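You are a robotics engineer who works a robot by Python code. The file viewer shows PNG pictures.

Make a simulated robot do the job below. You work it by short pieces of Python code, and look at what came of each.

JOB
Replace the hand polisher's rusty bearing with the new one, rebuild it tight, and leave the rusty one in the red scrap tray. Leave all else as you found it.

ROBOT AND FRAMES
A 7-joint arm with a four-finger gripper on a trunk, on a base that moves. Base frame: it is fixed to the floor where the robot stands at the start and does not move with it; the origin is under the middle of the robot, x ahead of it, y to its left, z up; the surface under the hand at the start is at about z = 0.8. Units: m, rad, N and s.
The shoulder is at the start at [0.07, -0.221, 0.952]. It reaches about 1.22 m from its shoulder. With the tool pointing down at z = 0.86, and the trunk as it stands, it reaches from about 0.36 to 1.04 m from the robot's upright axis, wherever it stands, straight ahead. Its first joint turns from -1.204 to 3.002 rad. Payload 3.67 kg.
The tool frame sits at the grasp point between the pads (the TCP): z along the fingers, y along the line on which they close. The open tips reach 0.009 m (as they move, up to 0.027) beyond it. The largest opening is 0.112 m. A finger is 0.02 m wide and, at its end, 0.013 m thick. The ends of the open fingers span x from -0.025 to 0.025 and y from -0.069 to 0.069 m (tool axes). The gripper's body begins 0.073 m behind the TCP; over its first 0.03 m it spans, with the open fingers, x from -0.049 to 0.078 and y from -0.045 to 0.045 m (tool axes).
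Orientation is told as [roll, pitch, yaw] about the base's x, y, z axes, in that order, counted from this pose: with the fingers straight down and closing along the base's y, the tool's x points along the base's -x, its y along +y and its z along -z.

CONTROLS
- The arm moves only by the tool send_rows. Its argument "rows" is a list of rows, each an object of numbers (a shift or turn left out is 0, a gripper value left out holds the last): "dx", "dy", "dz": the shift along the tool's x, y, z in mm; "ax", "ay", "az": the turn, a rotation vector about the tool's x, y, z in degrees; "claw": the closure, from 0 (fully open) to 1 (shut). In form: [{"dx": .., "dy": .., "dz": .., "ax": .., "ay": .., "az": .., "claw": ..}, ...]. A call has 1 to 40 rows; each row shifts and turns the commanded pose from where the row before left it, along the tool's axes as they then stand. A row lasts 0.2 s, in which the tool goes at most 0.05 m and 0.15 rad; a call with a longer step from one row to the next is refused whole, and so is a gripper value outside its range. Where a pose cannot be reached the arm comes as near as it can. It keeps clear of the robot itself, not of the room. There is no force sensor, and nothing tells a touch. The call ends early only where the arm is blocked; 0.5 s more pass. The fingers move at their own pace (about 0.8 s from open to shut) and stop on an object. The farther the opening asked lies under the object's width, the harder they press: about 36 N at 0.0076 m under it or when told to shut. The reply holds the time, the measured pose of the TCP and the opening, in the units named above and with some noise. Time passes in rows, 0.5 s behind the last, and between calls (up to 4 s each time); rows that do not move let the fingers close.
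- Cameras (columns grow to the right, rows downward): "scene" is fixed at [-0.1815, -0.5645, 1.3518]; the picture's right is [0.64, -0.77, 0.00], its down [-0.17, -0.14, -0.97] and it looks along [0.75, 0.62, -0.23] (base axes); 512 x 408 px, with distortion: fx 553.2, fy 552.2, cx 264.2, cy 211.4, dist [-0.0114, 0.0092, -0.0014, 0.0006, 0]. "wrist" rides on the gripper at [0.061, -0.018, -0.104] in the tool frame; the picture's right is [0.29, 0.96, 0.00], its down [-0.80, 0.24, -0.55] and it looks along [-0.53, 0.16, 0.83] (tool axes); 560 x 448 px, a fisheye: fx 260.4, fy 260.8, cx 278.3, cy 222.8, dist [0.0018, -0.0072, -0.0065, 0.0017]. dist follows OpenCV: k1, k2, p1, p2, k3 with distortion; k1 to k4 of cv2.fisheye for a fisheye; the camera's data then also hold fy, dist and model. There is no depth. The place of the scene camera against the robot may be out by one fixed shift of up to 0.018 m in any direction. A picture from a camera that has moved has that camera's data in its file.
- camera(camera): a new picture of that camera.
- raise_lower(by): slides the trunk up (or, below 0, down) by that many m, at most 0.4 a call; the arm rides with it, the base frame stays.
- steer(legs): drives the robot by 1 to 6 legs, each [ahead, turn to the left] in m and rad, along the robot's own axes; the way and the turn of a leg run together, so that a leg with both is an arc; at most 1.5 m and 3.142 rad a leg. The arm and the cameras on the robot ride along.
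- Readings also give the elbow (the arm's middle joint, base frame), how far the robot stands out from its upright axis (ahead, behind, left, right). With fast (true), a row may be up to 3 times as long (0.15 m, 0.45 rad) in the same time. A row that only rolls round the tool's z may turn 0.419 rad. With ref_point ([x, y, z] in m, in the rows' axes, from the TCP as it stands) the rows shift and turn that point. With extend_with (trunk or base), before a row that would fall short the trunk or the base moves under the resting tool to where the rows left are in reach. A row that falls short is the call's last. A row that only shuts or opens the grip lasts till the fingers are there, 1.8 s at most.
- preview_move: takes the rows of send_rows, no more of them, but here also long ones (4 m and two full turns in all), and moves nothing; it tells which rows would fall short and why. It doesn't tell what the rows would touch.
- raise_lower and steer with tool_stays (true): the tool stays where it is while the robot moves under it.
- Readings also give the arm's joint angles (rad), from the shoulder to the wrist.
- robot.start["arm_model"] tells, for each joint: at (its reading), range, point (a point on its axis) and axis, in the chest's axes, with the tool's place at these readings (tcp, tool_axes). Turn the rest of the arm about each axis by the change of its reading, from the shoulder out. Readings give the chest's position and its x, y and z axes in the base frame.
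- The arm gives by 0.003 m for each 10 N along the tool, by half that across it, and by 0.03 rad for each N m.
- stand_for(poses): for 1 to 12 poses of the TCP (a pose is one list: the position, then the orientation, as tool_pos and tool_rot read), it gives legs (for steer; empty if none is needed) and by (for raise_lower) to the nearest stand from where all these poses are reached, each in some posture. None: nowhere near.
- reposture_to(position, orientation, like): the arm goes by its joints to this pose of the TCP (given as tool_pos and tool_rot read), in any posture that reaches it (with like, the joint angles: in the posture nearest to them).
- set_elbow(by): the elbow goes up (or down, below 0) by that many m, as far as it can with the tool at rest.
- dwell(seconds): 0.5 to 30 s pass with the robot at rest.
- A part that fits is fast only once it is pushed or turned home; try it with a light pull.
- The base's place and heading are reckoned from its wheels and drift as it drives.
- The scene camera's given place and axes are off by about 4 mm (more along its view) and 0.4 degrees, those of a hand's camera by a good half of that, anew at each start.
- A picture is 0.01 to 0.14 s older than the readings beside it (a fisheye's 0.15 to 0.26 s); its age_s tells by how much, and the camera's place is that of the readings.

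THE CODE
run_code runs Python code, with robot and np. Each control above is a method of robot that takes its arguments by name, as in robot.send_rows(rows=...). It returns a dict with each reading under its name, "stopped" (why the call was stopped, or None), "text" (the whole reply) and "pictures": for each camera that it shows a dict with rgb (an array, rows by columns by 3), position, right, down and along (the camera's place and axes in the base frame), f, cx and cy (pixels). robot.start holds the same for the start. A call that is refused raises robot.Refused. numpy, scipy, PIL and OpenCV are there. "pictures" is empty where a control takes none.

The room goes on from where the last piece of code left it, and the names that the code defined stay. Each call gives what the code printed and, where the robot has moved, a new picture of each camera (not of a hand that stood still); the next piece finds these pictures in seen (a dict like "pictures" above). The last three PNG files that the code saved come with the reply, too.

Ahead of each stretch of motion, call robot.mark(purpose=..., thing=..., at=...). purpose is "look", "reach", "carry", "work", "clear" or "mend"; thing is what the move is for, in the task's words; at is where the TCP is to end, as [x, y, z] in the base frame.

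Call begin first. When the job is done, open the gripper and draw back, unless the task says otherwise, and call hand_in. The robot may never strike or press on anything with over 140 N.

Request:
begin()

```text
The code runs in /workdir/runs/start0.
time_s: 0.0
tool_pos: [0.5786, -0.2639, 1.1023]
tool_rot: [0.0, -0.003, 0.001]
opening: 0.1121
joint angles: [2.96, 0.667, 0.522, 1.929, -0.674, -1.435, 0.628]
elbow: [0.1755, -0.528, 1.3591]
trunk travel left (down, up): [-0.4, 0.44]
robot x, y, heading: [-0.0029, 0.0004, -0.003]
stands out: [0.636, 0.28, 0.3, 0.626]
chest position: [-0.0004, -0.0013, 0.9524]
chest axes: [[1.0, 0.0, -0.0001], [0.0, 1.0, 0.0005], [0.0001, -0.0005, 1.0]]
at 0 s; pictures: scene, wrist
```

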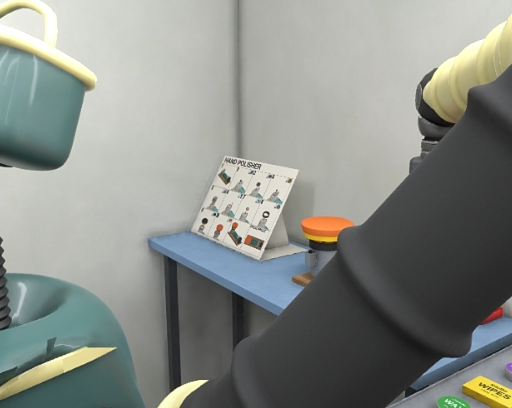

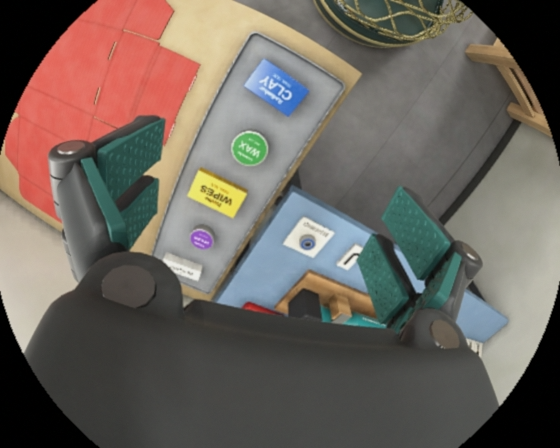

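```python
import cv2, json
from PIL import Image
st=robot.start
print(st.keys())
for k,v in st.items():
    if k not in('pictures','text'): print(k,v)
for n,p in st['pictures'].items():
    print(n,{k:v for k,v in p.items() if k!='rgb'})
def save(img,name,box=None,s=3):
    a=img if box is None else img[box[1]:box[3],box[0]:box[2]]
    a=cv2.resize(np.ascontiguousarray(a),None,fx=s,fy=s,interpolation=cv2.INTER_CUBIC)
    Image.fromarray(a).save(name)
save(st['pictures']['scene']['rgb'],'a.png',(170,140,370,300),6)
save(st['pictures']['wrist']['rgb'],'b.png',None,2.5)
```

```text
dict_keys(['stopped', 'text', 'time_s', 'tool_pos', 'tool_rot', 'opening', 'joint angles', 'elbow', 'trunk travel left (down, up)', 'robot x, y, heading', 'stands out', 'chest position', 'chest axes', 'pictures', 'arm_model'])
stopped None
time_s 0.0
tool_pos [0.5786, -0.2639, 1.1023]
tool_rot [0.0, -0.003, 0.001]
opening 0.1121
joint angles [2.96, 0.667, 0.522, 1.929, -0.674, -1.435, 0.628]
elbow [0.1755, -0.528, 1.3591]
trunk travel left (down, up) [-0.4, 0.44]
robot x, y, heading [-0.0029, 0.0004, -0.003]
stands out [0.636, 0.28, 0.3, 0.626]
chest position [-0.0004, -0.0013, 0.9524]
chest axes [[1.0, 0.0, -0.0001], [0.0, 1.0, 0.0005], [0.0001, -0.0005, 1.0]]
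arm_model {'at': [2.96008, 0.66602, 0.52168, 1.92841, -0.67317, -1.43518, 0.62797], 'range': [[-1.15192, 2.96706], [-0.40143, 2.56563], [-2.56563, 2.56563], [0.03491, 2.51327], [-2.86234, 2.86234], [-2.00713, 2.00713], [-3.00197, 3.00197]], 'point': [[0.0699, -0.1357, 0.0002], [0.0699, -0.221, 0.0002], [0.092, -0.3174, 0.1209], [0.1769, -0.5278, 0.4079], [0.3164, -0.4544, 0.4156], [0.578, -0.264, 0.3719], [0.5781, -0.264, 0.3169]], 'axis': [[0.0, -1.0, 0.0005], [0.9836, -0.0001, -0.1805], [0.1419, -0.6175, 0.7737], [-0.3934, 0.682, 0.6165], [0.8012, 0.5832, -0.1339], [0.5887, -0.8084, 0.0017], [0.0021, -0.0006, -1.0]], 'slides': [False, False, False, False, False, False, False], 'tcp': [0.5784, -0.2641, 0.1504], 'tool_axes': [[-1.0, -0.0016, -0.0021], [-0.0016, 1.0, -0.0006], [0.0021, -0.0006, -1.0]]}
scene {'position': array([-0.1815, -0.5645,  1.3518]), 'right': array([ 0.6409, -0.7676,  0.    ]), 'down': array([-0.1734, -0.1448, -0.9742]), 'along': array([ 0.7477,  0.6244, -0.2259]), 'f': 553.2, 'cx': 264.2, 'cy': 211.4, 'fy': 552.2, 'dist': array([-0.0114,  0.0092, -0.0014,  0.0006,  0.    ]), 'model': 'radial', 'age_s': 0.099}
wrist {'position': array([ 0.518 , -0.2841,  1.2051]), 'right': array([-2.884e-01,  9.576e-01,  6.000e-04]), 'down': array([0.7961, 0.2394, 0.5559]), 'along': array([ 0.5321,  0.1607, -0.8313]), 'f': 260.4, 'cx': 278.3, 'cy': 222.8, 'fy': 260.8, 'dist': array([ 0.0018, -0.0072, -0.0065,  0.0017]), 'model': 'fisheye', 'age_s': 0.229}
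at 0 s; pictures: a.png, b.png
```

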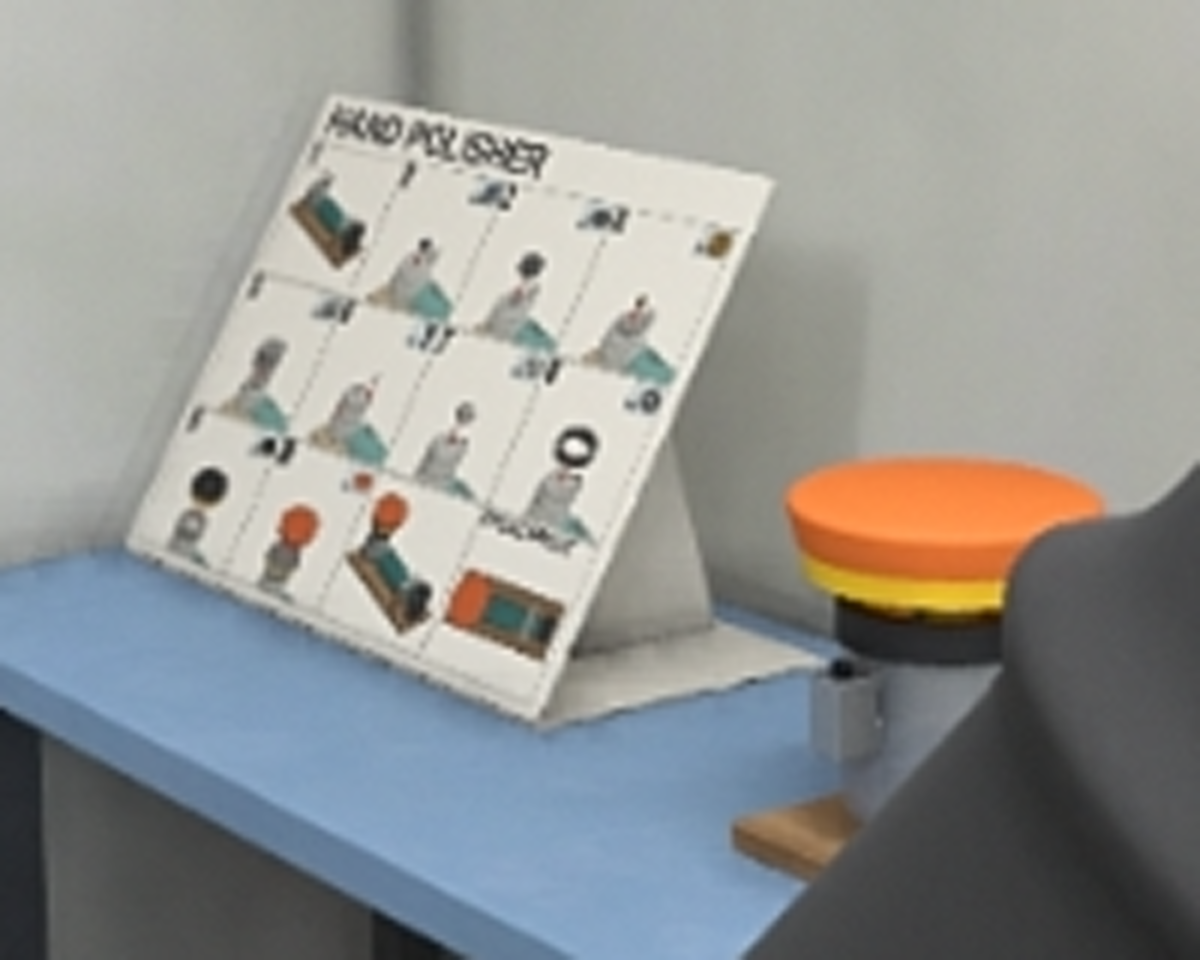

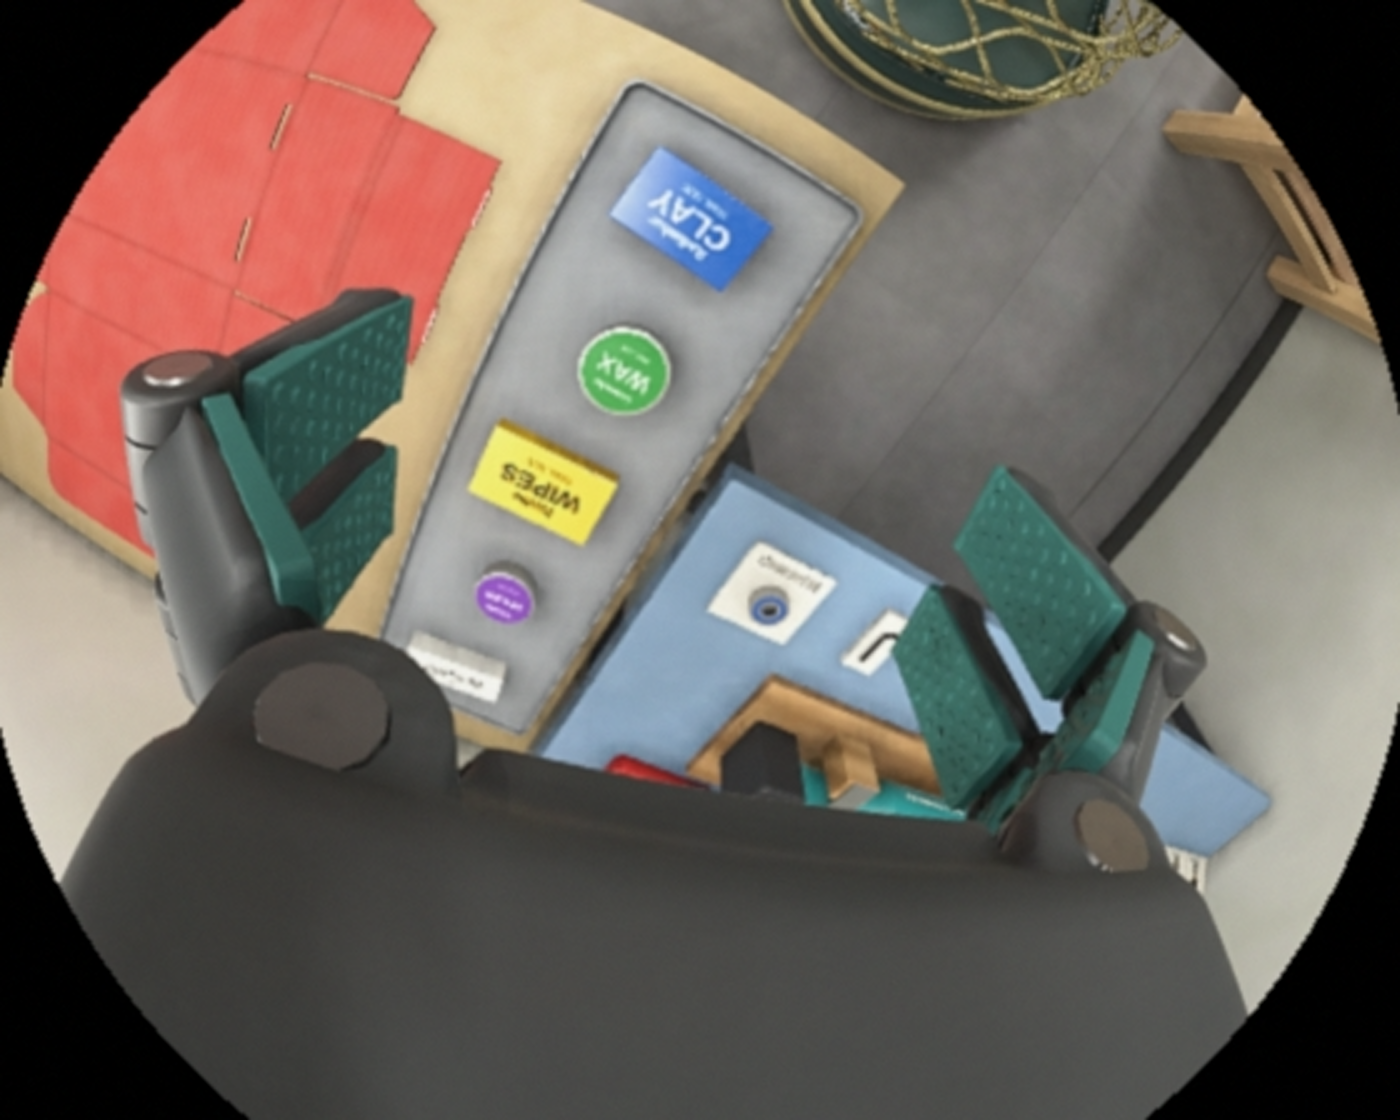

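```python
from scipy.spatial.transform import Rotation as Rot
np.set_printoptions(precision=4,suppress=True,linewidth=150)
def camR(p):
    R=np.stack([p['right'],p['down'],p['along']],1).astype(float)
    u,s,vt=np.linalg.svd(R); return u@vt
def proj(p,X):
    X=np.asarray(X,float); sh=X.shape[:-1]
    c=(X.reshape(-1,3)-p['position'])@camR(p)
    d=p['dist']
    if p['model']=='fisheye':
        r=np.hypot(c[:,0],c[:,1])+1e-12; th=np.arctan2(r,c[:,2])
        td=th*(1+d[0]*th**2+d[1]*th**4+d[2]*th**6+d[3]*th**8)
        x=c[:,0]/r*td;y=c[:,1]/r*td
    else:
        z=np.where(c[:,2]>1e-3,c[:,2],1e-3)
        x0=c[:,0]/z;y0=c[:,1]/z;r2=x0*x0+y0*y0
        k=1+d[0]*r2+d[1]*r2**2+d[4]*r2**3
        x=x0*k+2*d[2]*x0*y0+d[3]*(r2+2*x0*x0);y=y0*k+d[2]*(r2+2*y0*y0)+2*d[3]*x0*y0
    return np.stack([x*p['f']+p['cx'],y*p['fy']+p['cy']],1).reshape(*sh,2)
def ray(p,uv):
    u,v=uv; d=p['dist']
    x=(u-p['cx'])/p['f'];y=(v-p['cy'])/p['fy']
    if p['model']=='fisheye':
        td=np.hypot(x,y)+1e-12; th=td
        for i in range(20): th=td/(1+d[0]*th**2+d[1]*th**4+d[2]*th**6+d[3]*th**8)
        c=np.array([x/td*np.sin(th),y/td*np.sin(th),np.cos(th)])
    else:
        q=cv2.undistortPoints(np.array([[[u,v]]],float),np.array([[p['f'],0,p['cx']],[0,p['fy'],p['cy']],[0,0,1]]),np.array(d))[0,0]
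        c=np.array([q[0],q[1],1]);c/=np.linalg.norm(c)
    return camR(p)@c
def onz(p,uv,z):
    r=ray(p,uv);return p['position']+r*(z-p['position'][2])/r[2]
def tri(obs):
    A=np.zeros((3,3));b=np.zeros(3)
    for p,uv in obs:
        r=ray(p,uv);M=np.eye(3)-np.outer(r,r);A+=M;b+=M@p['position']
    X=np.linalg.solve(A,b)
    return X,[np.round(proj(p,X)-uv,1) for p,uv in obs]
def ortho(p,z,xr,yr,res=0.001,grid=0.05,name=None):
    # picture up = +x, left = +y
    xs=np.arange(xr[1],xr[0],-res);ys=np.arange(yr[1],yr[0],-res)
    X,Y=np.meshgrid(xs,ys,indexing='ij')
    uv=proj(p,np.stack([X,Y,np.full_like(X,z)],-1)).astype(np.float32)
    im=cv2.remap(np.ascontiguousarray(p['rgb']),uv[...,0],uv[...,1],cv2.INTER_CUBIC)
    if grid:
        for x in np.arange(np.ceil(xr[0]/grid)*grid,xr[1],grid):
            r=int(round((xr[1]-x)/res)); cv2.line(im,(0,r),(12,r),(255,0,255),1);cv2.putText(im,'%.3f'%x,(14,r+4),0,0.4,(255,0,255),1)
            for y in np.arange(np.ceil(yr[0]/grid)*grid,yr[1],grid):
                c=int(round((yr[1]-y)/res)); cv2.drawMarker(im,(c,r),(255,0,255),cv2.MARKER_CROSS,5,1)
        for y in np.arange(np.ceil(yr[0]/grid)*grid,yr[1],grid):
            c=int(round((yr[1]-y)/res)); cv2.putText(im,'%.3f'%y,(c-20,12),0,0.4,(255,0,255),1)
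    if name: Image.fromarray(im).save(name)
    return im
def rect(p,target,fov=40,size=900,up=(0,0,1),name=None):
    a=np.array(target,float)-p['position'];a/=np.linalg.norm(a)
    r=np.cross(a,up);r/=np.linalg.norm(r);d=np.cross(a,r)
    f=size/2/np.tan(np.radians(fov)/2)
    U,V=np.meshgrid(np.arange(size),np.arange(size))
    D=a+((U-size/2)/f)[...,None]*r+((V-size/2)/f)[...,None]*d
    uv=proj(p,p['position']+D).astype(np.float32)
    im=cv2.remap(np.ascontiguousarray(p['rgb']),uv[...,0],uv[...,1],cv2.INTER_CUBIC)
    if name: Image.fromarray(im).save(name)
    return dict(rgb=im,position=p['position'],right=r,down=d,along=a,f=f,fy=f,cx=size/2,cy=size/2,dist=np.zeros(5),model='radial')
S0=st['pictures']['scene'];W0=st['pictures']['wrist']
ortho(W0,0.8,(0.2,1.3),(-0.6,0.7),0.00125,0.1,'a.png')
ortho(S0,0.8,(0.2,1.6),(-0.6,1.0),0.0015,0.1,'b.png')
print(tri([(S0,(149,239)),(W0,(508,321))]))
```

```text
(array([0.9777, 0.922 , 0.819 ]), [array([0.4, 2. ]), array([0.7, 1.2])])
at 0 s; pictures: a.png, b.png
```

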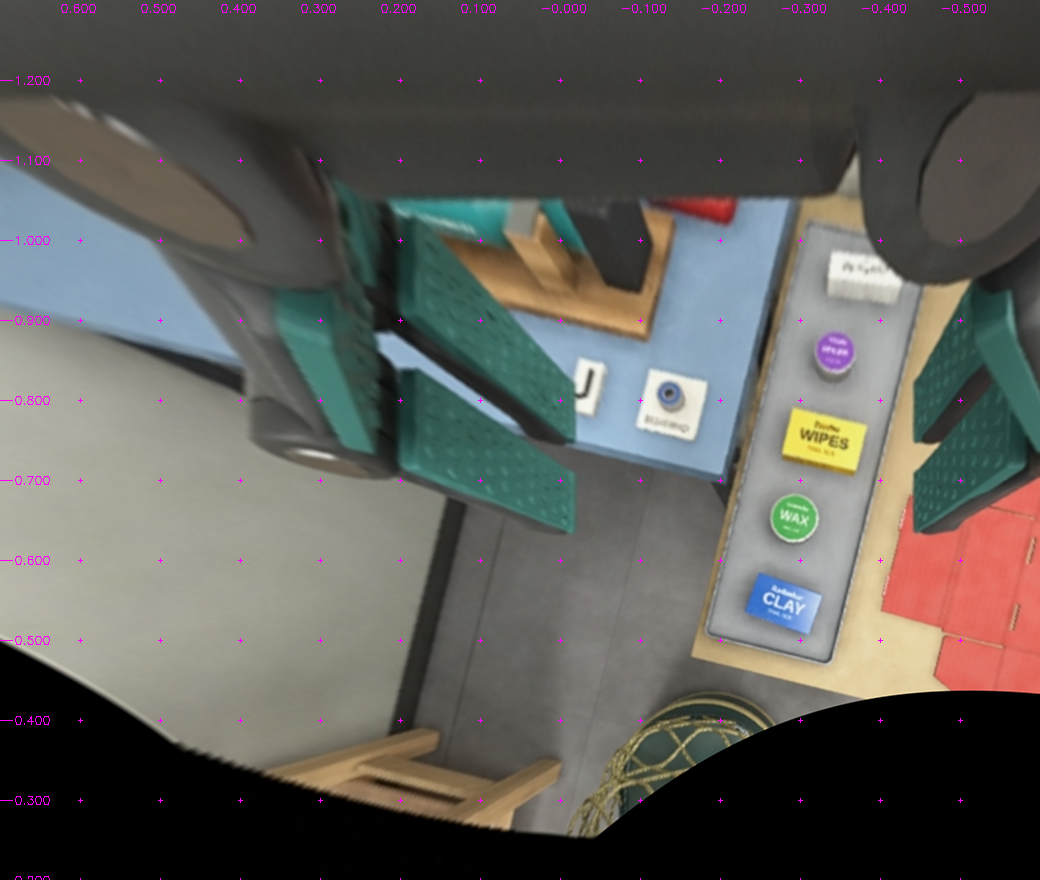

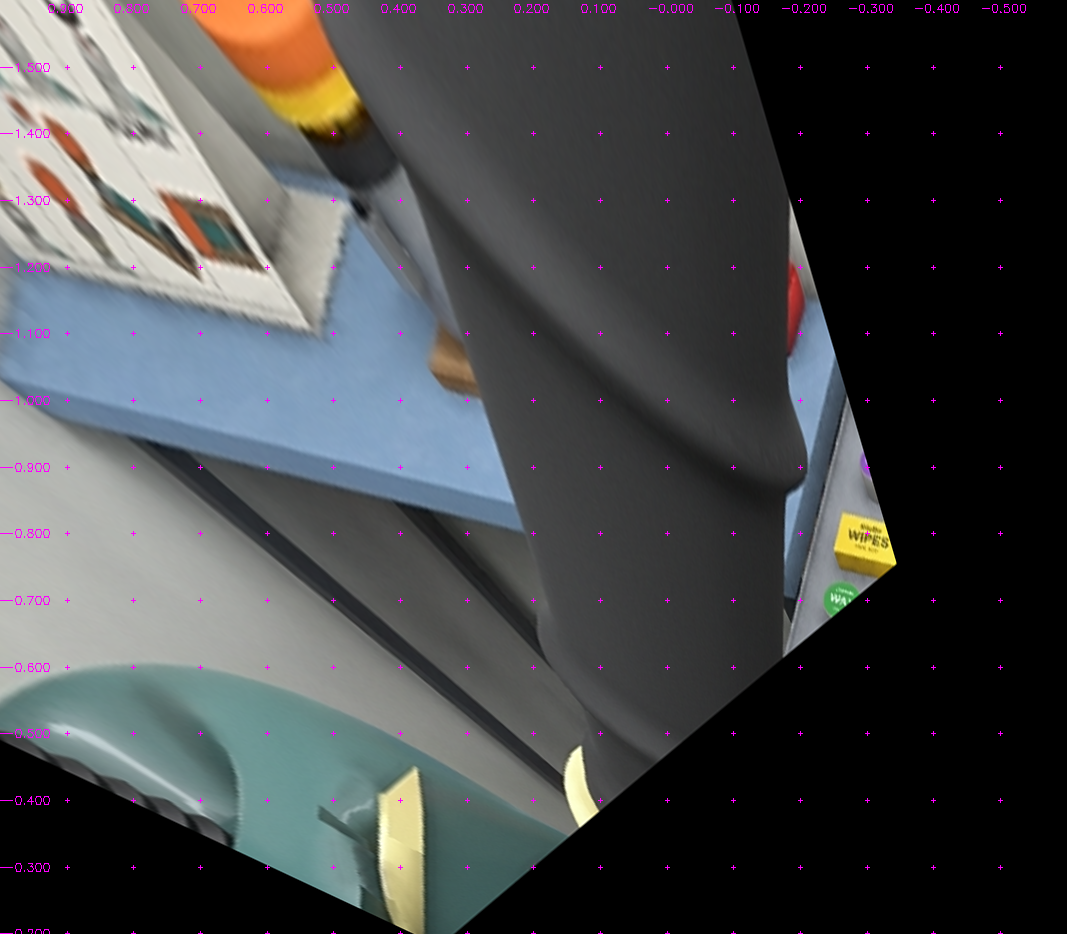

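```python
ortho(W0,0.0,(-0.5,1.7),(-0.7,1.5),0.0025,0.2,'a.png')
ims=[robot.camera(camera='scene')['pictures']['scene'] for i in range(8)]
av=np.mean([i['rgb'].astype(float) for i in ims],0).astype(np.uint8)
S0a=dict(ims[0]);S0a['rgb']=av
for uv in [(327,223),(310,251),(293,279),(225,156),(299,170),(191,231),(260,260)]:
    r=ray(S0,uv);print(uv,[np.round(S0['position']+r*t,3) for t in (1.5,1.6,1.7,1.8,1.9,2.0)])
# card plane
A=onz(S0,(191,231),0.8);B=onz(S0,(260,260),0.8);print(A,B)
src=np.float32([[225,156],[299,170],[260,260],[191,231]]);dst=np.float32([[0,0],[1200,0],[1200,1000],[0,1000]])
H=cv2.getPerspectiveTransform(src,dst)
Image.fromarray(cv2.warpPerspective(av,H,(1200,1000),flags=cv2.INTER_CUBIC)).save('b.png')
```

```text
(327, 223) [array([1.036, 0.232, 0.985]), array([1.117, 0.285, 0.96 ]), array([1.198, 0.338, 0.936]), array([1.279, 0.391, 0.911]), array([1.36 , 0.444, 0.887]), array([1.441, 0.497, 0.862])]
(310, 251) [array([0.994, 0.256, 0.911]), array([1.072, 0.311, 0.881]), array([1.151, 0.366, 0.852]), array([1.229, 0.42 , 0.823]), array([1.308, 0.475, 0.793]), array([1.386, 0.53 , 0.764])]
(293, 279) [array([0.948, 0.278, 0.838]), array([1.024, 0.334, 0.804]), array([1.099, 0.39 , 0.77 ]), array([1.174, 0.447, 0.736]), array([1.25 , 0.503, 0.702]), array([1.325, 0.559, 0.667])]
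(225, 156) [array([0.89 , 0.468, 1.161]), array([0.961, 0.537, 1.148]), array([1.033, 0.605, 1.136]), array([1.104, 0.674, 1.123]), array([1.176, 0.743, 1.11 ]), array([1.247, 0.812, 1.097])]
(299, 170) [array([1.014, 0.312, 1.124]), array([1.094, 0.37 , 1.108]), array([1.174, 0.429, 1.093]), array([1.254, 0.487, 1.078]), array([1.333, 0.545, 1.063]), array([1.413, 0.604, 1.047])]
(191, 231) [array([0.794, 0.507, 0.965]), array([0.86 , 0.578, 0.939]), array([0.925, 0.65 , 0.913]), array([0.99 , 0.721, 0.887]), array([1.055, 0.792, 0.861]), array([1.12 , 0.864, 0.836])]
(260, 260) [array([0.906, 0.358, 0.886]), array([0.978, 0.42 , 0.855]), array([1.051, 0.481, 0.824]), array([1.123, 0.543, 0.793]), array([1.196, 0.604, 0.762]), array([1.268, 0.666, 0.731])]
[1.2095 0.9623 0.8   ] [1.1067 0.5287 0.8   ]
at 0 s; pictures: a.png, b.png
```

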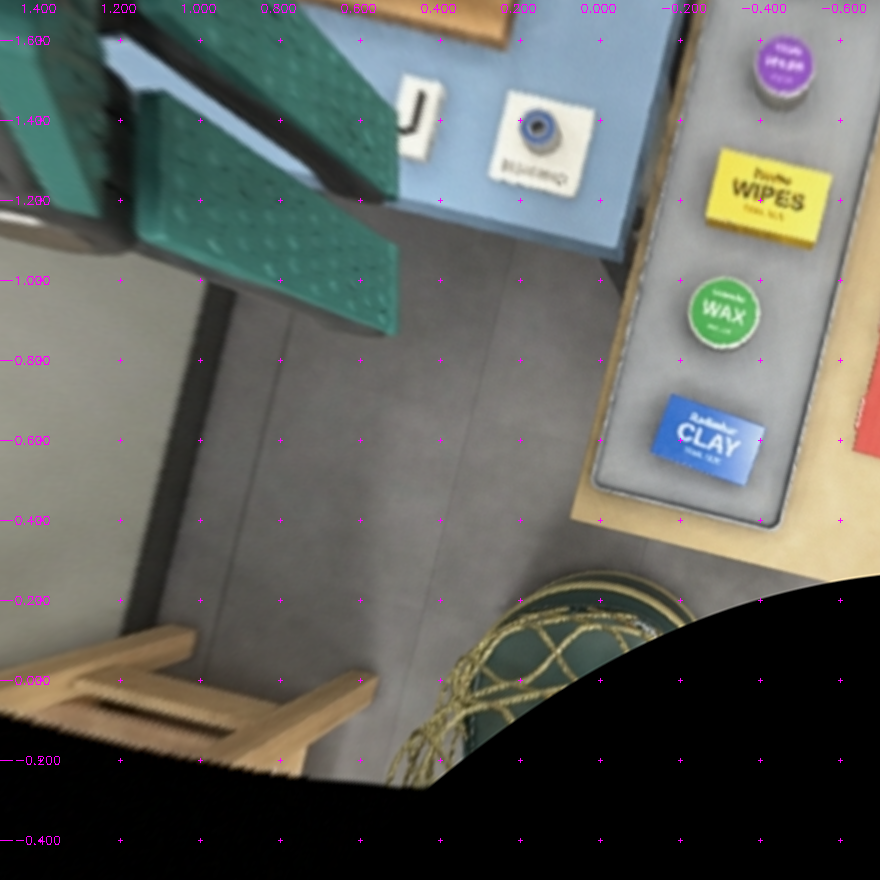

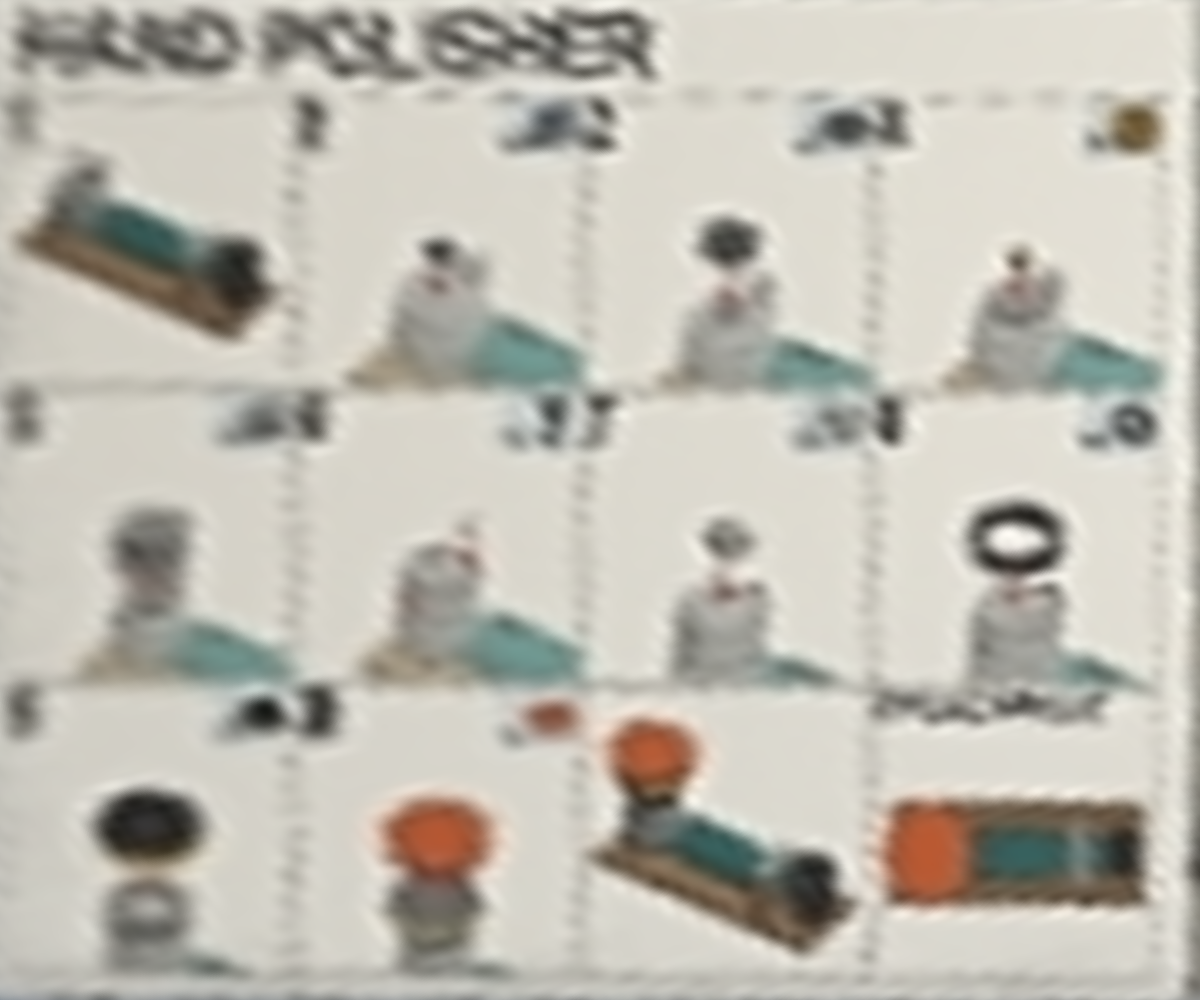

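```python
th0=np.radians(-14.3)
U=np.array([np.cos(th0),np.sin(th0),0]);V=np.array([-np.sin(th0),np.cos(th0),0]);Z=np.array([0,0,1.])
def T(u,v,z): return u*U+v*V+z*Z
def toT(X): X=np.asarray(X,float); return np.stack([X@U,X@V,X@Z],-1)
def simlegs(legs,s=(0,0,0)):
    x,y,h=s;out=[]
    for a,t in legs:
        for i in range(40):
            h+=t/80;x+=a/40*np.cos(h);y+=a/40*np.sin(h);h+=t/80;out.append((x,y,h))
    return np.array(out)
from scipy.optimize import least_squares
goal=T(0.35,0.60,0)
def mk(q): return [[0.22,q[0]],[q[1],0],[0.16,th0-q[0]]]
q=least_squares(lambda q:simlegs(mk(q))[-1,:2]-goal[:2],[1,0.3]).x
legs=mk(q);print(legs,goal)
P=simlegs(legs)
for nm,o in [('chair',(0.02,0.56)),('tan',(0.48,-0.165))]:
    print(nm,np.hypot(P[:,0]-o[0],P[:,1]-o[1]).min())
for x,y,h in P[::10].tolist()+[P[-1]]:
    hand=np.array([x+0.58*np.cos(h)+0.264*np.sin(h),y+0.58*np.sin(h)-0.264*np.cos(h),1.1])
    print(toT([x,y,0]),round(np.degrees(h-th0)),toT(hand))
for X in [(1.036,0.232,0.985),(1.117,0.285,0.96),(0.8,-0.135,0.8),(1.1,-0.17,0.8),A,B]: print(toT(X))
```

```text
[[0.22, np.float64(1.0851181826942384)], [np.float64(0.36936333925128306), 0], [0.16, np.float64(-1.3347002657294276)]] [0.4874 0.495  0.    ]
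chair 0.3518357345597532
tan 0.401936431024198
[0.0053 0.0014 0.    ] 16 [ 0.6354 -0.0941  1.1   ]
[0.0555 0.0234 0.    ] 31 [0.6882 0.1002 1.1   ]
[0.0981 0.058  0.    ] 47 [0.6869 0.3016 1.1   ]
[0.1297 0.1028 0.    ] 62 [0.6318 0.4952 1.1   ]
[0.1492 0.158  0.    ] 76 [0.5415 0.6602 1.1   ]
[0.1708 0.2478 0.    ] 76 [0.5631 0.75   1.1   ]
[0.1924 0.3376 0.    ] 76 [0.5847 0.8397 1.1   ]
[0.214  0.4274 0.    ] 76 [0.6063 0.9295 1.1   ]
[0.2344 0.512  0.    ] 75 [0.6433 1.0008 1.1   ]
[0.2513 0.5481 0.    ] 55 [0.7977 0.876  1.1   ]
[0.279  0.5767 0.    ] 36 [0.9027 0.7076 1.1   ]
[0.3145 0.5946 0.    ] 17 [0.9467 0.514  1.1   ]
[0.35 0.6  0.  ] 0 [0.93  0.336 1.1  ]
[0.9466 0.4807 0.985 ]
[1.012  0.5521 0.96  ]
[0.8086 0.0668 0.8   ]
[1.1079 0.107  0.8   ]
[0.9343 1.2313 0.8   ]
[0.9418 0.7856 0.8   ]
at 0 s; pictures: none, as the robot has not moved
```

```python
for a1,a3,gu,gv in [(0.28,0.08,0.36,0.56),(0.25,0.05,0.37,0.56),(0.3,0.1,0.37,0.56),(0.2,0.05,0.37,0.56)]:
    goal=T(gu,gv,0)
    def mk(q): return [[a1,float(q[0])],[float(q[1]),0],[a3,float(th0-q[0])]]
    q=least_squares(lambda q:simlegs(mk(q))[-1,:2]-goal[:2],[1,0.3]).x
    legs=mk(q);P=simlegs(legs)
    hv=max(toT([x+0.58*np.cos(h)+0.264*np.sin(h),y+0.58*np.sin(h)-0.264*np.cos(h),1.1])[1] for x,y,h in P)
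    print(np.round(legs,3).tolist(),[round(np.hypot(P[:,0]-o[0],P[:,1]-o[1]).min(),3) for o in [(0.02,0.56),(0.48,-0.165)]],hv)
```

```text
[[0.28, 1.015], [0.348, 0.0], [0.08, -1.265]] [np.float64(0.409), np.float64(0.376)] 0.9892961190299544
[[0.25, 0.941], [0.404, 0.0], [0.05, -1.19]] [np.float64(0.423), np.float64(0.379)] 0.9740793557137066
[[0.3, 1.037], [0.318, 0.0], [0.1, -1.286]] [np.float64(0.41), np.float64(0.372)] 0.9867003932633679
[[0.2, 0.902], [0.448, 0.0], [0.05, -1.152]] [np.float64(0.416), np.float64(0.395)] 0.9565542215131685
at 0 s; pictures: none, as the robot has not moved
```

```python
def show(r):
    for k in ['stopped','time_s','tool_pos','tool_rot','opening','joint angles','elbow','trunk travel left (down, up)','robot x, y, heading']:
        print(k,r.get(k),end='; ')
    print()
robot.mark(purpose='reach',thing='hand polisher',at=[float(x) for x in T(0.95,0.296,1.102)])
r=robot.steer(legs=[[0.2,0.902],[0.448,0.0],[0.05,-1.152]]);show(r);print(r['text'])
last=r
```

```text
stopped None; time_s 8.3; tool_pos [0.9984, 0.0593, 1.1027]; tool_rot [0.0, -0.001, -0.244]; opening 0.1121; joint angles [2.962, 0.665, 0.52, 1.927, -0.67, -1.435, 0.625]; elbow [0.5427, -0.0991, 1.3625]; trunk travel left (down, up) [-0.4, 0.44]; robot x, y, heading [0.5018, 0.456, -0.25]; 
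time_s: 8.3
tool_pos: [0.9984, 0.0593, 1.1027]
tool_rot: [0.0, -0.001, -0.244]
opening: 0.1121
joint angles: [2.962, 0.665, 0.52, 1.927, -0.67, -1.435, 0.625]
elbow: [0.5427, -0.0991, 1.3625]
trunk travel left (down, up): [-0.4, 0.44]
robot x, y, heading: [0.5018, 0.456, -0.25]
stands out: [0.636, 0.28, 0.3, 0.626]
chest position: [0.5027, 0.4575, 0.9514]
chest axes: [[0.9698, -0.2439, -0.0002], [0.2439, 0.9698, 0.0004], [0.0001, -0.0004, 1.0]]
at 8 s; pictures: scene, wrist
```

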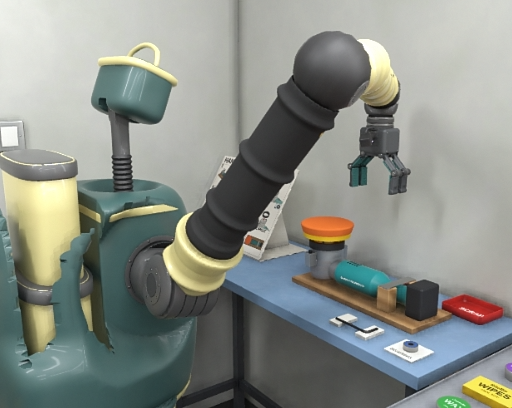

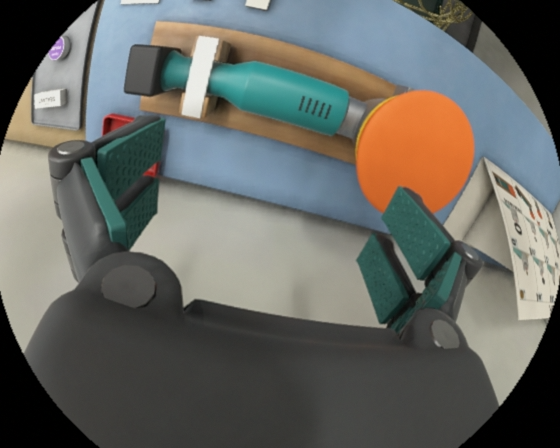

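```python
def grab(cam,n=6):
    ims=[robot.camera(camera=cam)['pictures'][cam] for i in range(n)]
    p=dict(ims[-1]);p['rgb']=np.round(np.mean([i['rgb'].astype(float) for i in ims],0)).astype(np.uint8)
    for k in('position','right','down','along'): p[k]=np.mean([i[k] for i in ims],0)
    return p
S1=grab('scene');W1=grab('wrist')
print({k:v for k,v in S1.items() if k!='rgb'})
save(S1['rgb'],'a.png',(280,200,512,380),6)
save(W1['rgb'],'b.png',(80,0,560,330),3)
def orthoT(p,z,ur,vr,res=0.001,grid=0.05,name=None):
    q=dict(p);M=np.stack([U,V,Z])
    for k in('position','right','down','along'): q[k]=M@p[k]
    return ortho(q,z,ur,vr,res,grid,name)
orthoT(W1,0.8,(0.65,1.3),(-0.1,1.2),0.001,0.1,'c.png')
```

```text
{'position': array([-0.1815, -0.5645,  1.3518]), 'right': array([ 0.6409, -0.7676,  0.    ]), 'down': array([-0.1734, -0.1448, -0.9742]), 'along': array([ 0.7477,  0.6244, -0.2259]), 'f': 553.2, 'cx': 264.2, 'cy': 211.4, 'fy': 552.2, 'dist': array([-0.0114,  0.0092, -0.0014,  0.0006,  0.    ]), 'model': 'radial', 'age_s': 0.125}
at 8 s; pictures: a.png, b.png, c.png
```

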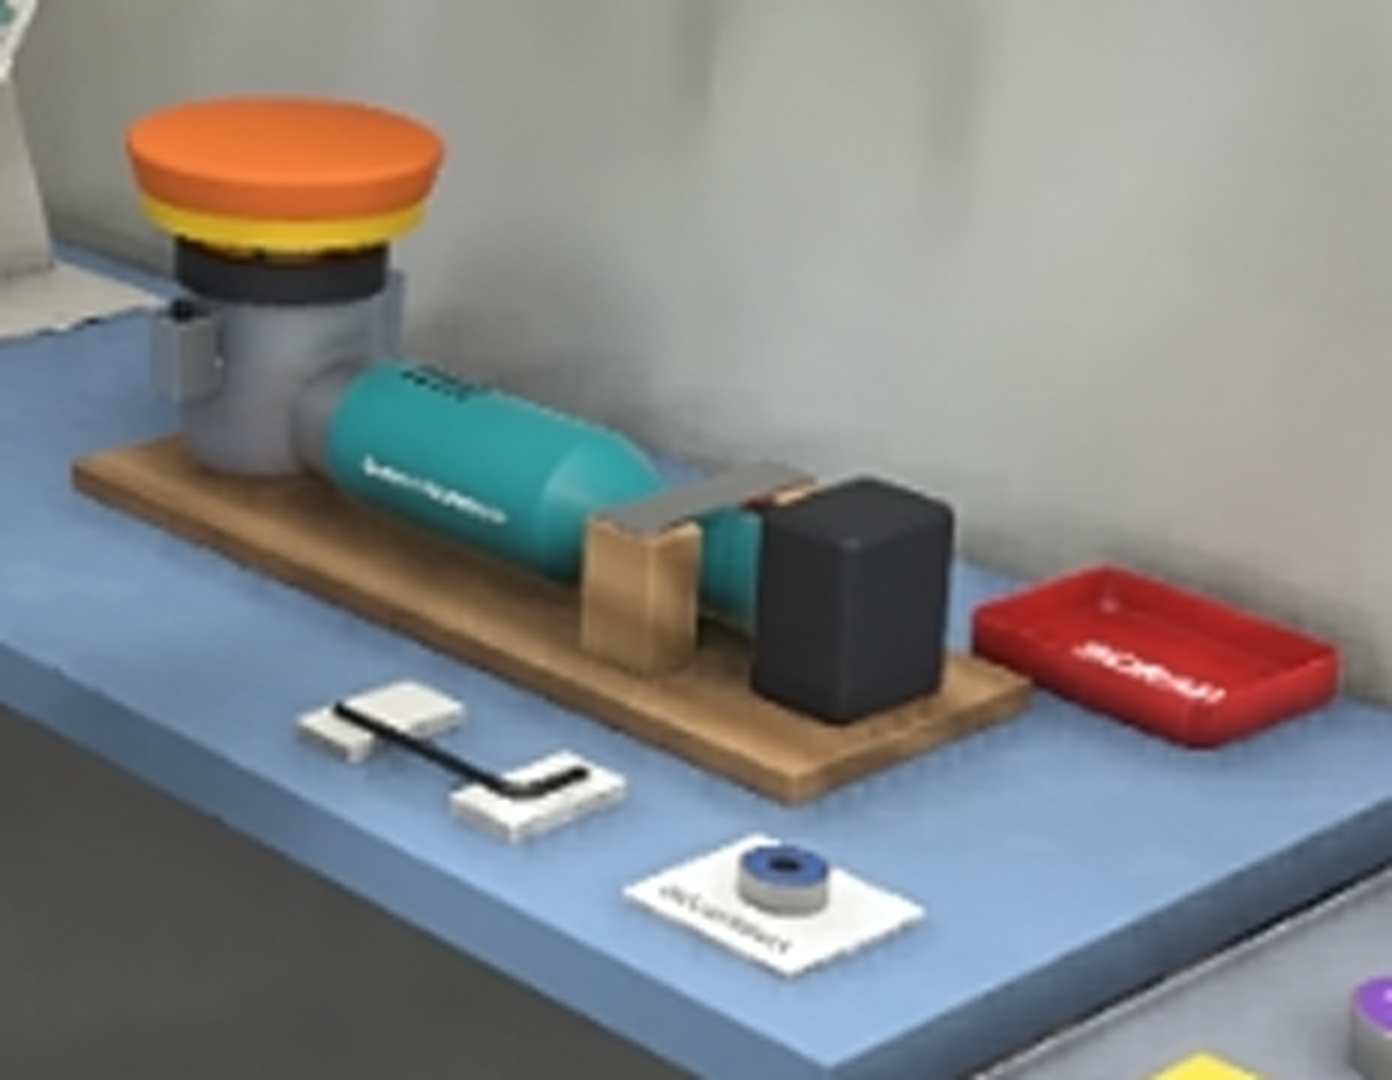

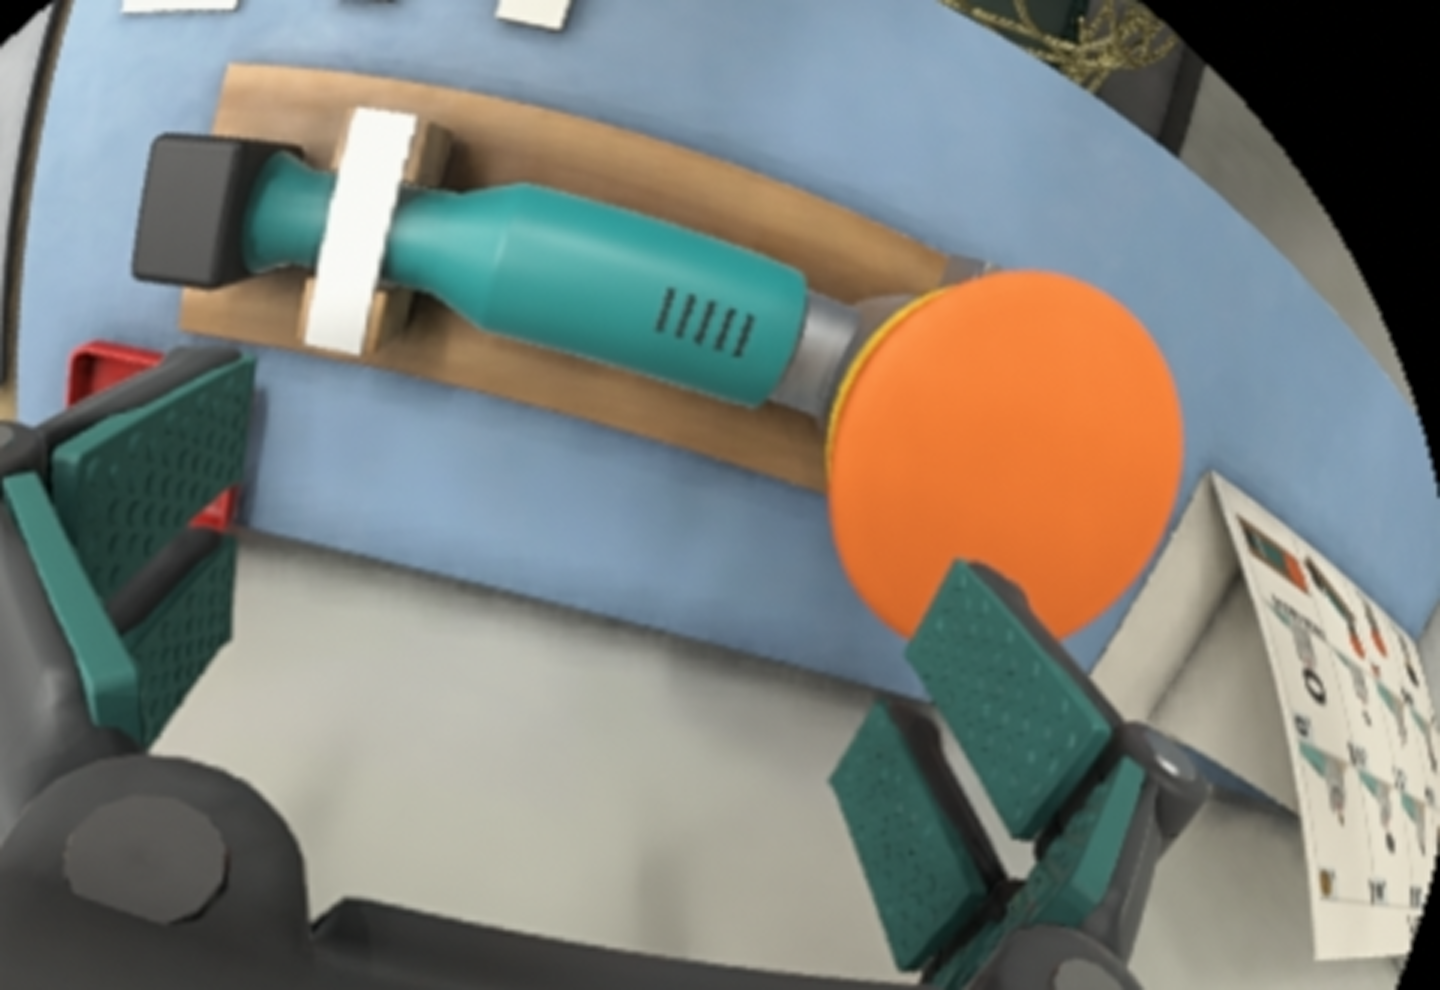

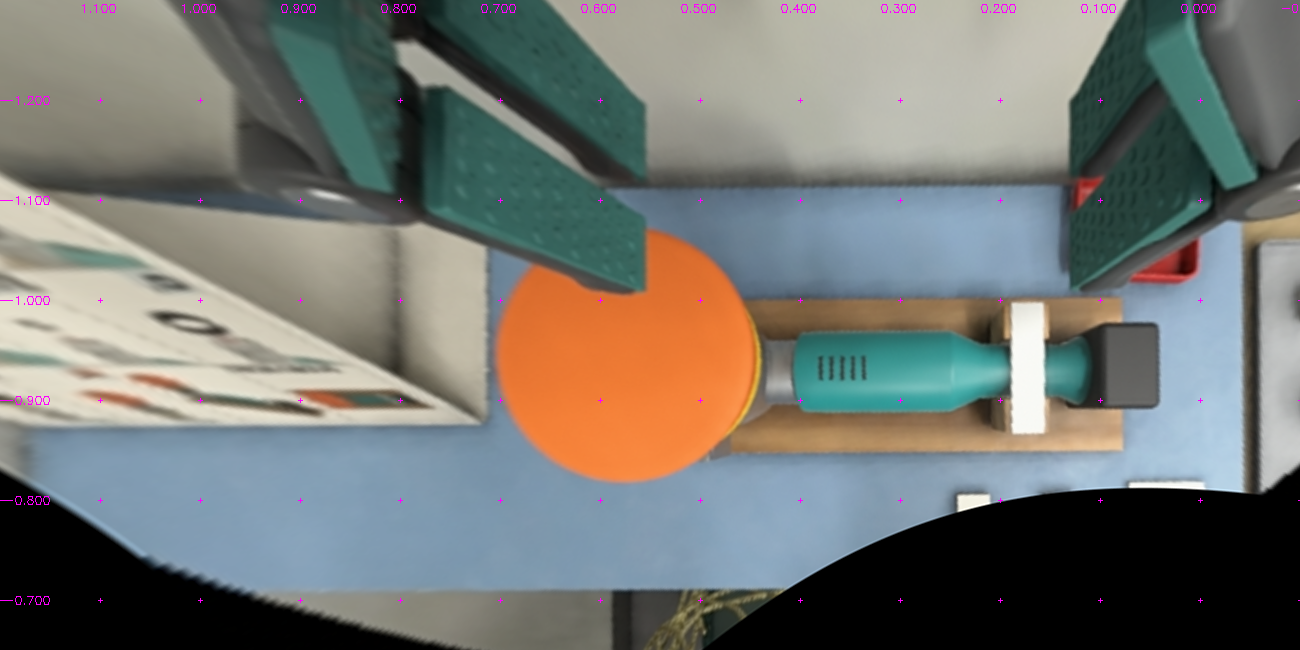

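```python
def sc(x,y): return (280+(x+.5)/6-.5,200+(y+.5)/6-.5)
def wr(x,y): return (80+(x+.5)/3-.5,(y+.5)/3-.5)
for nm,a,b in [('card br',(260,260),wr(1213,470)),('card tr',(299,170),wr(1316,960)),('board fr',sc(797,780),wr(229,64)),('board br',sc(1030,682),wr(181,329)),('strap f',sc(637,532),wr(358,109)),('pad',sc(285,140),wr(1010,465))]:
    X,e=tri([(S1,a),(W1,b)]);print(nm,toT(X),e)
print(toT(onz(S1,(191,231),0.8)),toT(onz(S1,(260,260),0.8)))
R0=np.diag([-1.,1,-1])
def Rof(rpy): return Rot.from_euler('xyz',rpy).as_matrix()@R0
def rpyof(R): return Rot.from_matrix(R@R0.T).as_euler('xyz')
Rm=Rof(last['tool_rot']);pm=np.array(last['tool_pos'])
camP=Rm.T@(W1['position']-pm);camRt=Rm.T@camR(W1);print(camP,camRt)
def wcam(p,R):
    q=dict(W1);q['position']=p+R@camP;M=R@camRt;q['right'],q['down'],q['along']=M.T;return q
mask=np.zeros((448,560),np.uint8);cv2.circle(mask,(278,223),276,1,-1)
cv2.fillPoly(mask,[np.array([(48,145),(135,114),(168,118),(160,215),(135,250),(180,275),(185,297),(385,322),(356,260),(372,228),(381,215),(400,184),(420,190),(455,238),(482,255),(468,345),(510,448),(0,448),(30,340),(76,290),(55,220)])],0)
Image.fromarray((W1['rgb']*(0.4+0.6*mask[...,None])).astype(np.uint8)).save('a.png')
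```

```text
card br [0.8751 0.6869 0.8361] [array([0.9, 0.9]), array([1.8, 0.2])]
card tr [1.0315 0.7024 1.0889] [array([0.5, 1.5]), array([2. , 1.8])]
board fr [0.8539 0.1018 0.8431] [array([ 0.8, -0.2]), array([ 1.1, -0.7])]
board br [0.9895 0.1044 0.8449] [array([ 0.5, -0.2]), array([ 0.6, -0.5])]
strap f [0.8719 0.1935 0.904 ] [array([ 1.8, -0.2]), array([ 3.1, -1.8])]
pad [0.9142 0.4352 0.9958] [array([2.5, 1.2]), array([ 7. , -1.1])]
[0.9343 1.2313 0.8   ] [0.9418 0.7856 0.8   ]
[ 0.0598 -0.0167 -0.104 ] [[ 0.2864 -0.7975 -0.5309]
 [ 0.9581  0.2371  0.1607]
 [-0.0023 -0.5547  0.832 ]]
at 8 s; pictures: a.png
```

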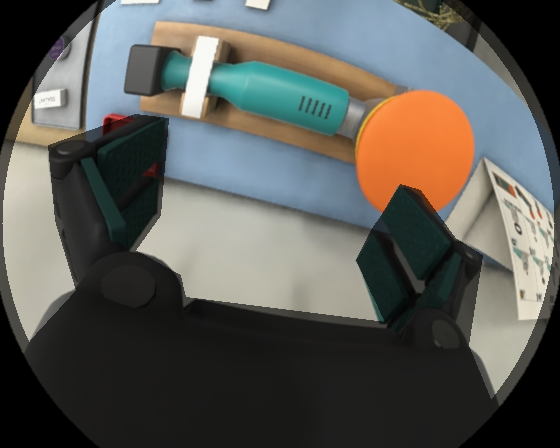

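```python
ga,gb=np.meshgrid(np.linspace(0,1,13),np.linspace(0,0.9,9))
CP=np.array([T(0.875+0.156*b,0.69+0.40*a,0.83+0.258*b) for a,b in zip(ga.ravel(),gb.ravel())])
def RT(yaw=0,pitch=0,roll=0):
    # yaw in table frame (deg); pitch>0 swings the fingers forward
    return Rof([np.radians(roll),-np.radians(pitch),th0+np.radians(yaw)])
rng=np.random.default_rng(0);res=[]
for i in range(30000):
    p=T(rng.uniform(0.68,0.92),rng.uniform(0.7,0.98),rng.uniform(0.92,1.2));a=(rng.uniform(-30,45),rng.uniform(20,85),rng.uniform(-20,20))
    c=wcam(p,RT(*a));uv=proj(c,CP)
    if uv[:,0].min()<0 or uv[:,0].max()>559 or uv[:,1].min()<0 or uv[:,1].max()>447: continue
    m=mask[uv[:,1].astype(int),uv[:,0].astype(int)].mean()
    if m<0.97: continue
    g=uv.reshape(9,13,2);e1=g[:-1,1:]-g[:-1,:-1];e2=g[1:,:-1]-g[:-1,:-1]
    ar=np.sqrt(np.abs(e1[...,0]*e2[...,1]-e1[...,1]*e2[...,0]))
    res.append((np.mean(np.log(ar)),m,toT(p),np.round(a),ar.min(),ar.max()))
res.sort(key=lambda x:-x[0])
for x in res[:12]: print(x)
```

```text
(np.float64(3.145333844237402), np.float64(0.9829059829059829), array([0.8376, 0.8206, 1.1504]), array([-27.,  34.,  12.]), np.float64(16.913335230922833), np.float64(27.68705364467851))
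(np.float64(3.1341098554819453), np.float64(0.9743589743589743), array([0.8023, 0.8783, 1.1498]), array([-24.,  45.,  -1.]), np.float64(18.118258725394185), np.float64(26.046888593696135))
(np.float64(3.1248111984475195), np.float64(0.9743589743589743), array([0.8988, 0.786 , 1.1525]), array([-28.,  20.,   1.]), np.float64(14.626149200607927), np.float64(32.15385823733296))
(np.float64(3.123849849814453), np.float64(0.9743589743589743), array([0.9076, 0.7848, 1.1563]), array([-13.,  26.,  -3.]), np.float64(14.315580199347863), np.float64(32.563659070774364))
(np.float64(3.121445560750026), np.float64(0.9743589743589743), array([0.8074, 0.811 , 1.1477]), array([-21.,  41.,   4.]), np.float64(17.15912690214676), np.float64(25.98348178156995))
(np.float64(3.1198434326988447), np.float64(1.0), array([0.9022, 0.8505, 1.1734]), array([-26.,  26.,   0.]), np.float64(15.901051364666086), np.float64(30.981735803735784))
(np.float64(3.115247803996889), np.float64(0.9743589743589743), array([0.8252, 0.7933, 1.1438]), array([-19.,  35.,  14.]), np.float64(15.950966864402362), np.float64(27.10952100405332))
(np.float64(3.1078438739417016), np.float64(0.9743589743589743), array([0.7416, 0.9739, 0.9946]), array([-28.,  80.,   6.]), np.float64(13.706049830926249), np.float64(33.41131663697335))
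(np.float64(3.106977285674199), np.float64(0.9829059829059829), array([0.8094, 0.8952, 1.1575]), array([-28.,  38.,   7.]), np.float64(17.233111971435548), np.float64(25.780561296457318))
(np.float64(3.103426530307972), np.float64(0.9743589743589743), array([0.842 , 0.8343, 1.1672]), array([-26.,  29.,  -5.]), np.float64(16.77487290865306), np.float64(27.589742506873716))
(np.float64(3.0985270259350455), np.float64(0.9829059829059829), array([0.8591, 0.8819, 1.1832]), array([-20.,  34.,  -2.]), np.float64(16.329240822266048), np.float64(27.745564775990783))
(np.float64(3.0970176487906627), np.float64(1.0), array([0.8868, 0.8643, 1.1795]), array([-28.,  25.,   3.]), np.float64(15.92799043632196), np.float64(29.46757099578317))
at 8 s; pictures: none, as the robot has not moved
```

```python
from scipy.spatial.transform import Slerp
cmd={'p':np.array(last['tool_pos']),'R':Rof(last['tool_rot']),'claw':0.0}
def rows_from(poses,start=None):
    p,R=(cmd['p'],cmd['R']) if start is None else start
    rows=[]
    for P,Q,c in poses:
        d=R.T@(P-p)*1000;a=np.degrees(Rot.from_matrix(R.T@Q).as_rotvec())
        row=dict(dx=float(d[0]),dy=float(d[1]),dz=float(d[2]),ax=float(a[0]),ay=float(a[1]),az=float(a[2]))
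        if c is not None: row['claw']=float(np.clip(c,0,1))
        rows.append(row);p,R=P,Q
    return rows
def path(wps,v=0.04,w=0.13,blend=0.03,ease=True):
    """wps: list of (p,R,claw or None[,v]); rounded corners, eased ends"""
    P=[cmd['p']];Rs=[cmd['R']];C=[cmd['claw']];Vs=[]
    for wp in wps:
        P.append(np.array(wp[0],float) if wp[0] is not None else P[-1]);Rs.append(wp[1] if wp[1] is not None else Rs[-1]);C.append(wp[2] if len(wp)>2 and wp[2] is not None else C[-1]);Vs.append(wp[3] if len(wp)>3 else v)
    P=np.array(P);n=len(P)-1
    L=np.linalg.norm(np.diff(P,axis=0),axis=1);An=np.array([Rot.from_matrix(Rs[i].T@Rs[i+1]).magnitude() for i in range(n)])
    D=np.maximum(np.maximum(L/np.array(Vs),An/w),1e-3);t=np.r_[0,np.cumsum(D)]
    N=max(1,int(np.ceil(t[-1]+(1.0 if ease and t[-1]>1.5 else 0)-1e-6)))
    wt=np.ones(N)
    if ease and t[-1]>1.5: wt[0]=wt[-1]=0.5
    ts=np.minimum(np.cumsum(wt)/wt.sum()*t[-1],t[-1])
    sl=Slerp(t,Rot.from_matrix(Rs));out=[]
    for s in ts:
        p=np.array([np.interp(s,t,P[:,k]) for k in range(3)])
        for i in range(1,n):
            b=min(blend,L[i-1]*0.45,L[i]*0.45)
            if b<1e-4: continue
            ta=t[i]-b/L[i-1]*D[i-1];tb=t[i]+b/L[i]*D[i]
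            if ta<s<tb:
                f=0.5*(s-ta)/(t[i]-ta) if s<t[i] else 0.5+0.5*(s-t[i])/(tb-t[i])
                a=P[i]-(P[i]-P[i-1])/L[i-1]*b;c=P[i]+(P[i+1]-P[i])/L[i]*b
                p=(1-f)**2*a+2*f*(1-f)*P[i]+f*f*c
        out.append((p,sl(s).as_matrix(),float(np.interp(s,t,C))))
    return out
def brief(r):
    p=np.array(r['tool_pos']);R=Rof(r['tool_rot']);e=rpyof(R)
    print('t',r['time_s'],'stop',r['stopped'],'T',toT(p),'ypr',np.round([(np.degrees(e[2]-th0)+180)%360-180,-np.degrees(e[1]),np.degrees(e[0])],1),'err mm',np.round(toT(p-cmd['p'])*1000,1),'deg',np.round(toT(np.degrees(Rot.from_matrix(R@cmd['R'].T).as_rotvec())),1),'open',r['opening'],'q',r['joint angles'],'trunk',r['trunk travel left (down, up)'])
def run(poses,quiet=False,**kw):
    global last
    for i in range(0,len(poses),40):
        ch=poses[i:i+40]
        r=robot.send_rows(rows=rows_from(ch),**kw);last=r
        cmd['p'],cmd['R']=ch[-1][0],ch[-1][1]
        if ch[-1][2] is not None: cmd['claw']=ch[-1][2]
        if r['stopped']:
            print(r['text']);brief(r);cmd['p']=np.array(r['tool_pos']);cmd['R']=Rof(r['tool_rot']);raise RuntimeError('stopped')
    if not quiet: brief(r)
    return r
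def go(wps,**kw): return run(path(wps,**kw))
def prev(poses):
    r=robot.preview_move(rows=rows_from(poses));print(r['text'] if isinstance(r,dict) else r);return r
def mark(purpose,thing,at): robot.mark(purpose=purpose,thing=thing,at=[round(float(x),4) for x in at])
pc=T(0.81,0.83,1.14);Rc=RT(-15,42,0)
pp=path([(pc,Rc)]);print(len(pp));r=prev(pp);print(r)
c=wcam(pc,Rc);im=(mask*200).astype(np.uint8)
for u in proj(c,CP): cv2.circle(im,(int(u[0]),int(u[1])),2,90,-1)
Image.fromarray(im).save('a.png')
```

```text
15
every row is in reach
{'stopped': None, 'text': 'every row is in reach', 'every row is in reach': '', 'pictures': {}}
at 8 s; pictures: scene, wrist, a.png
```

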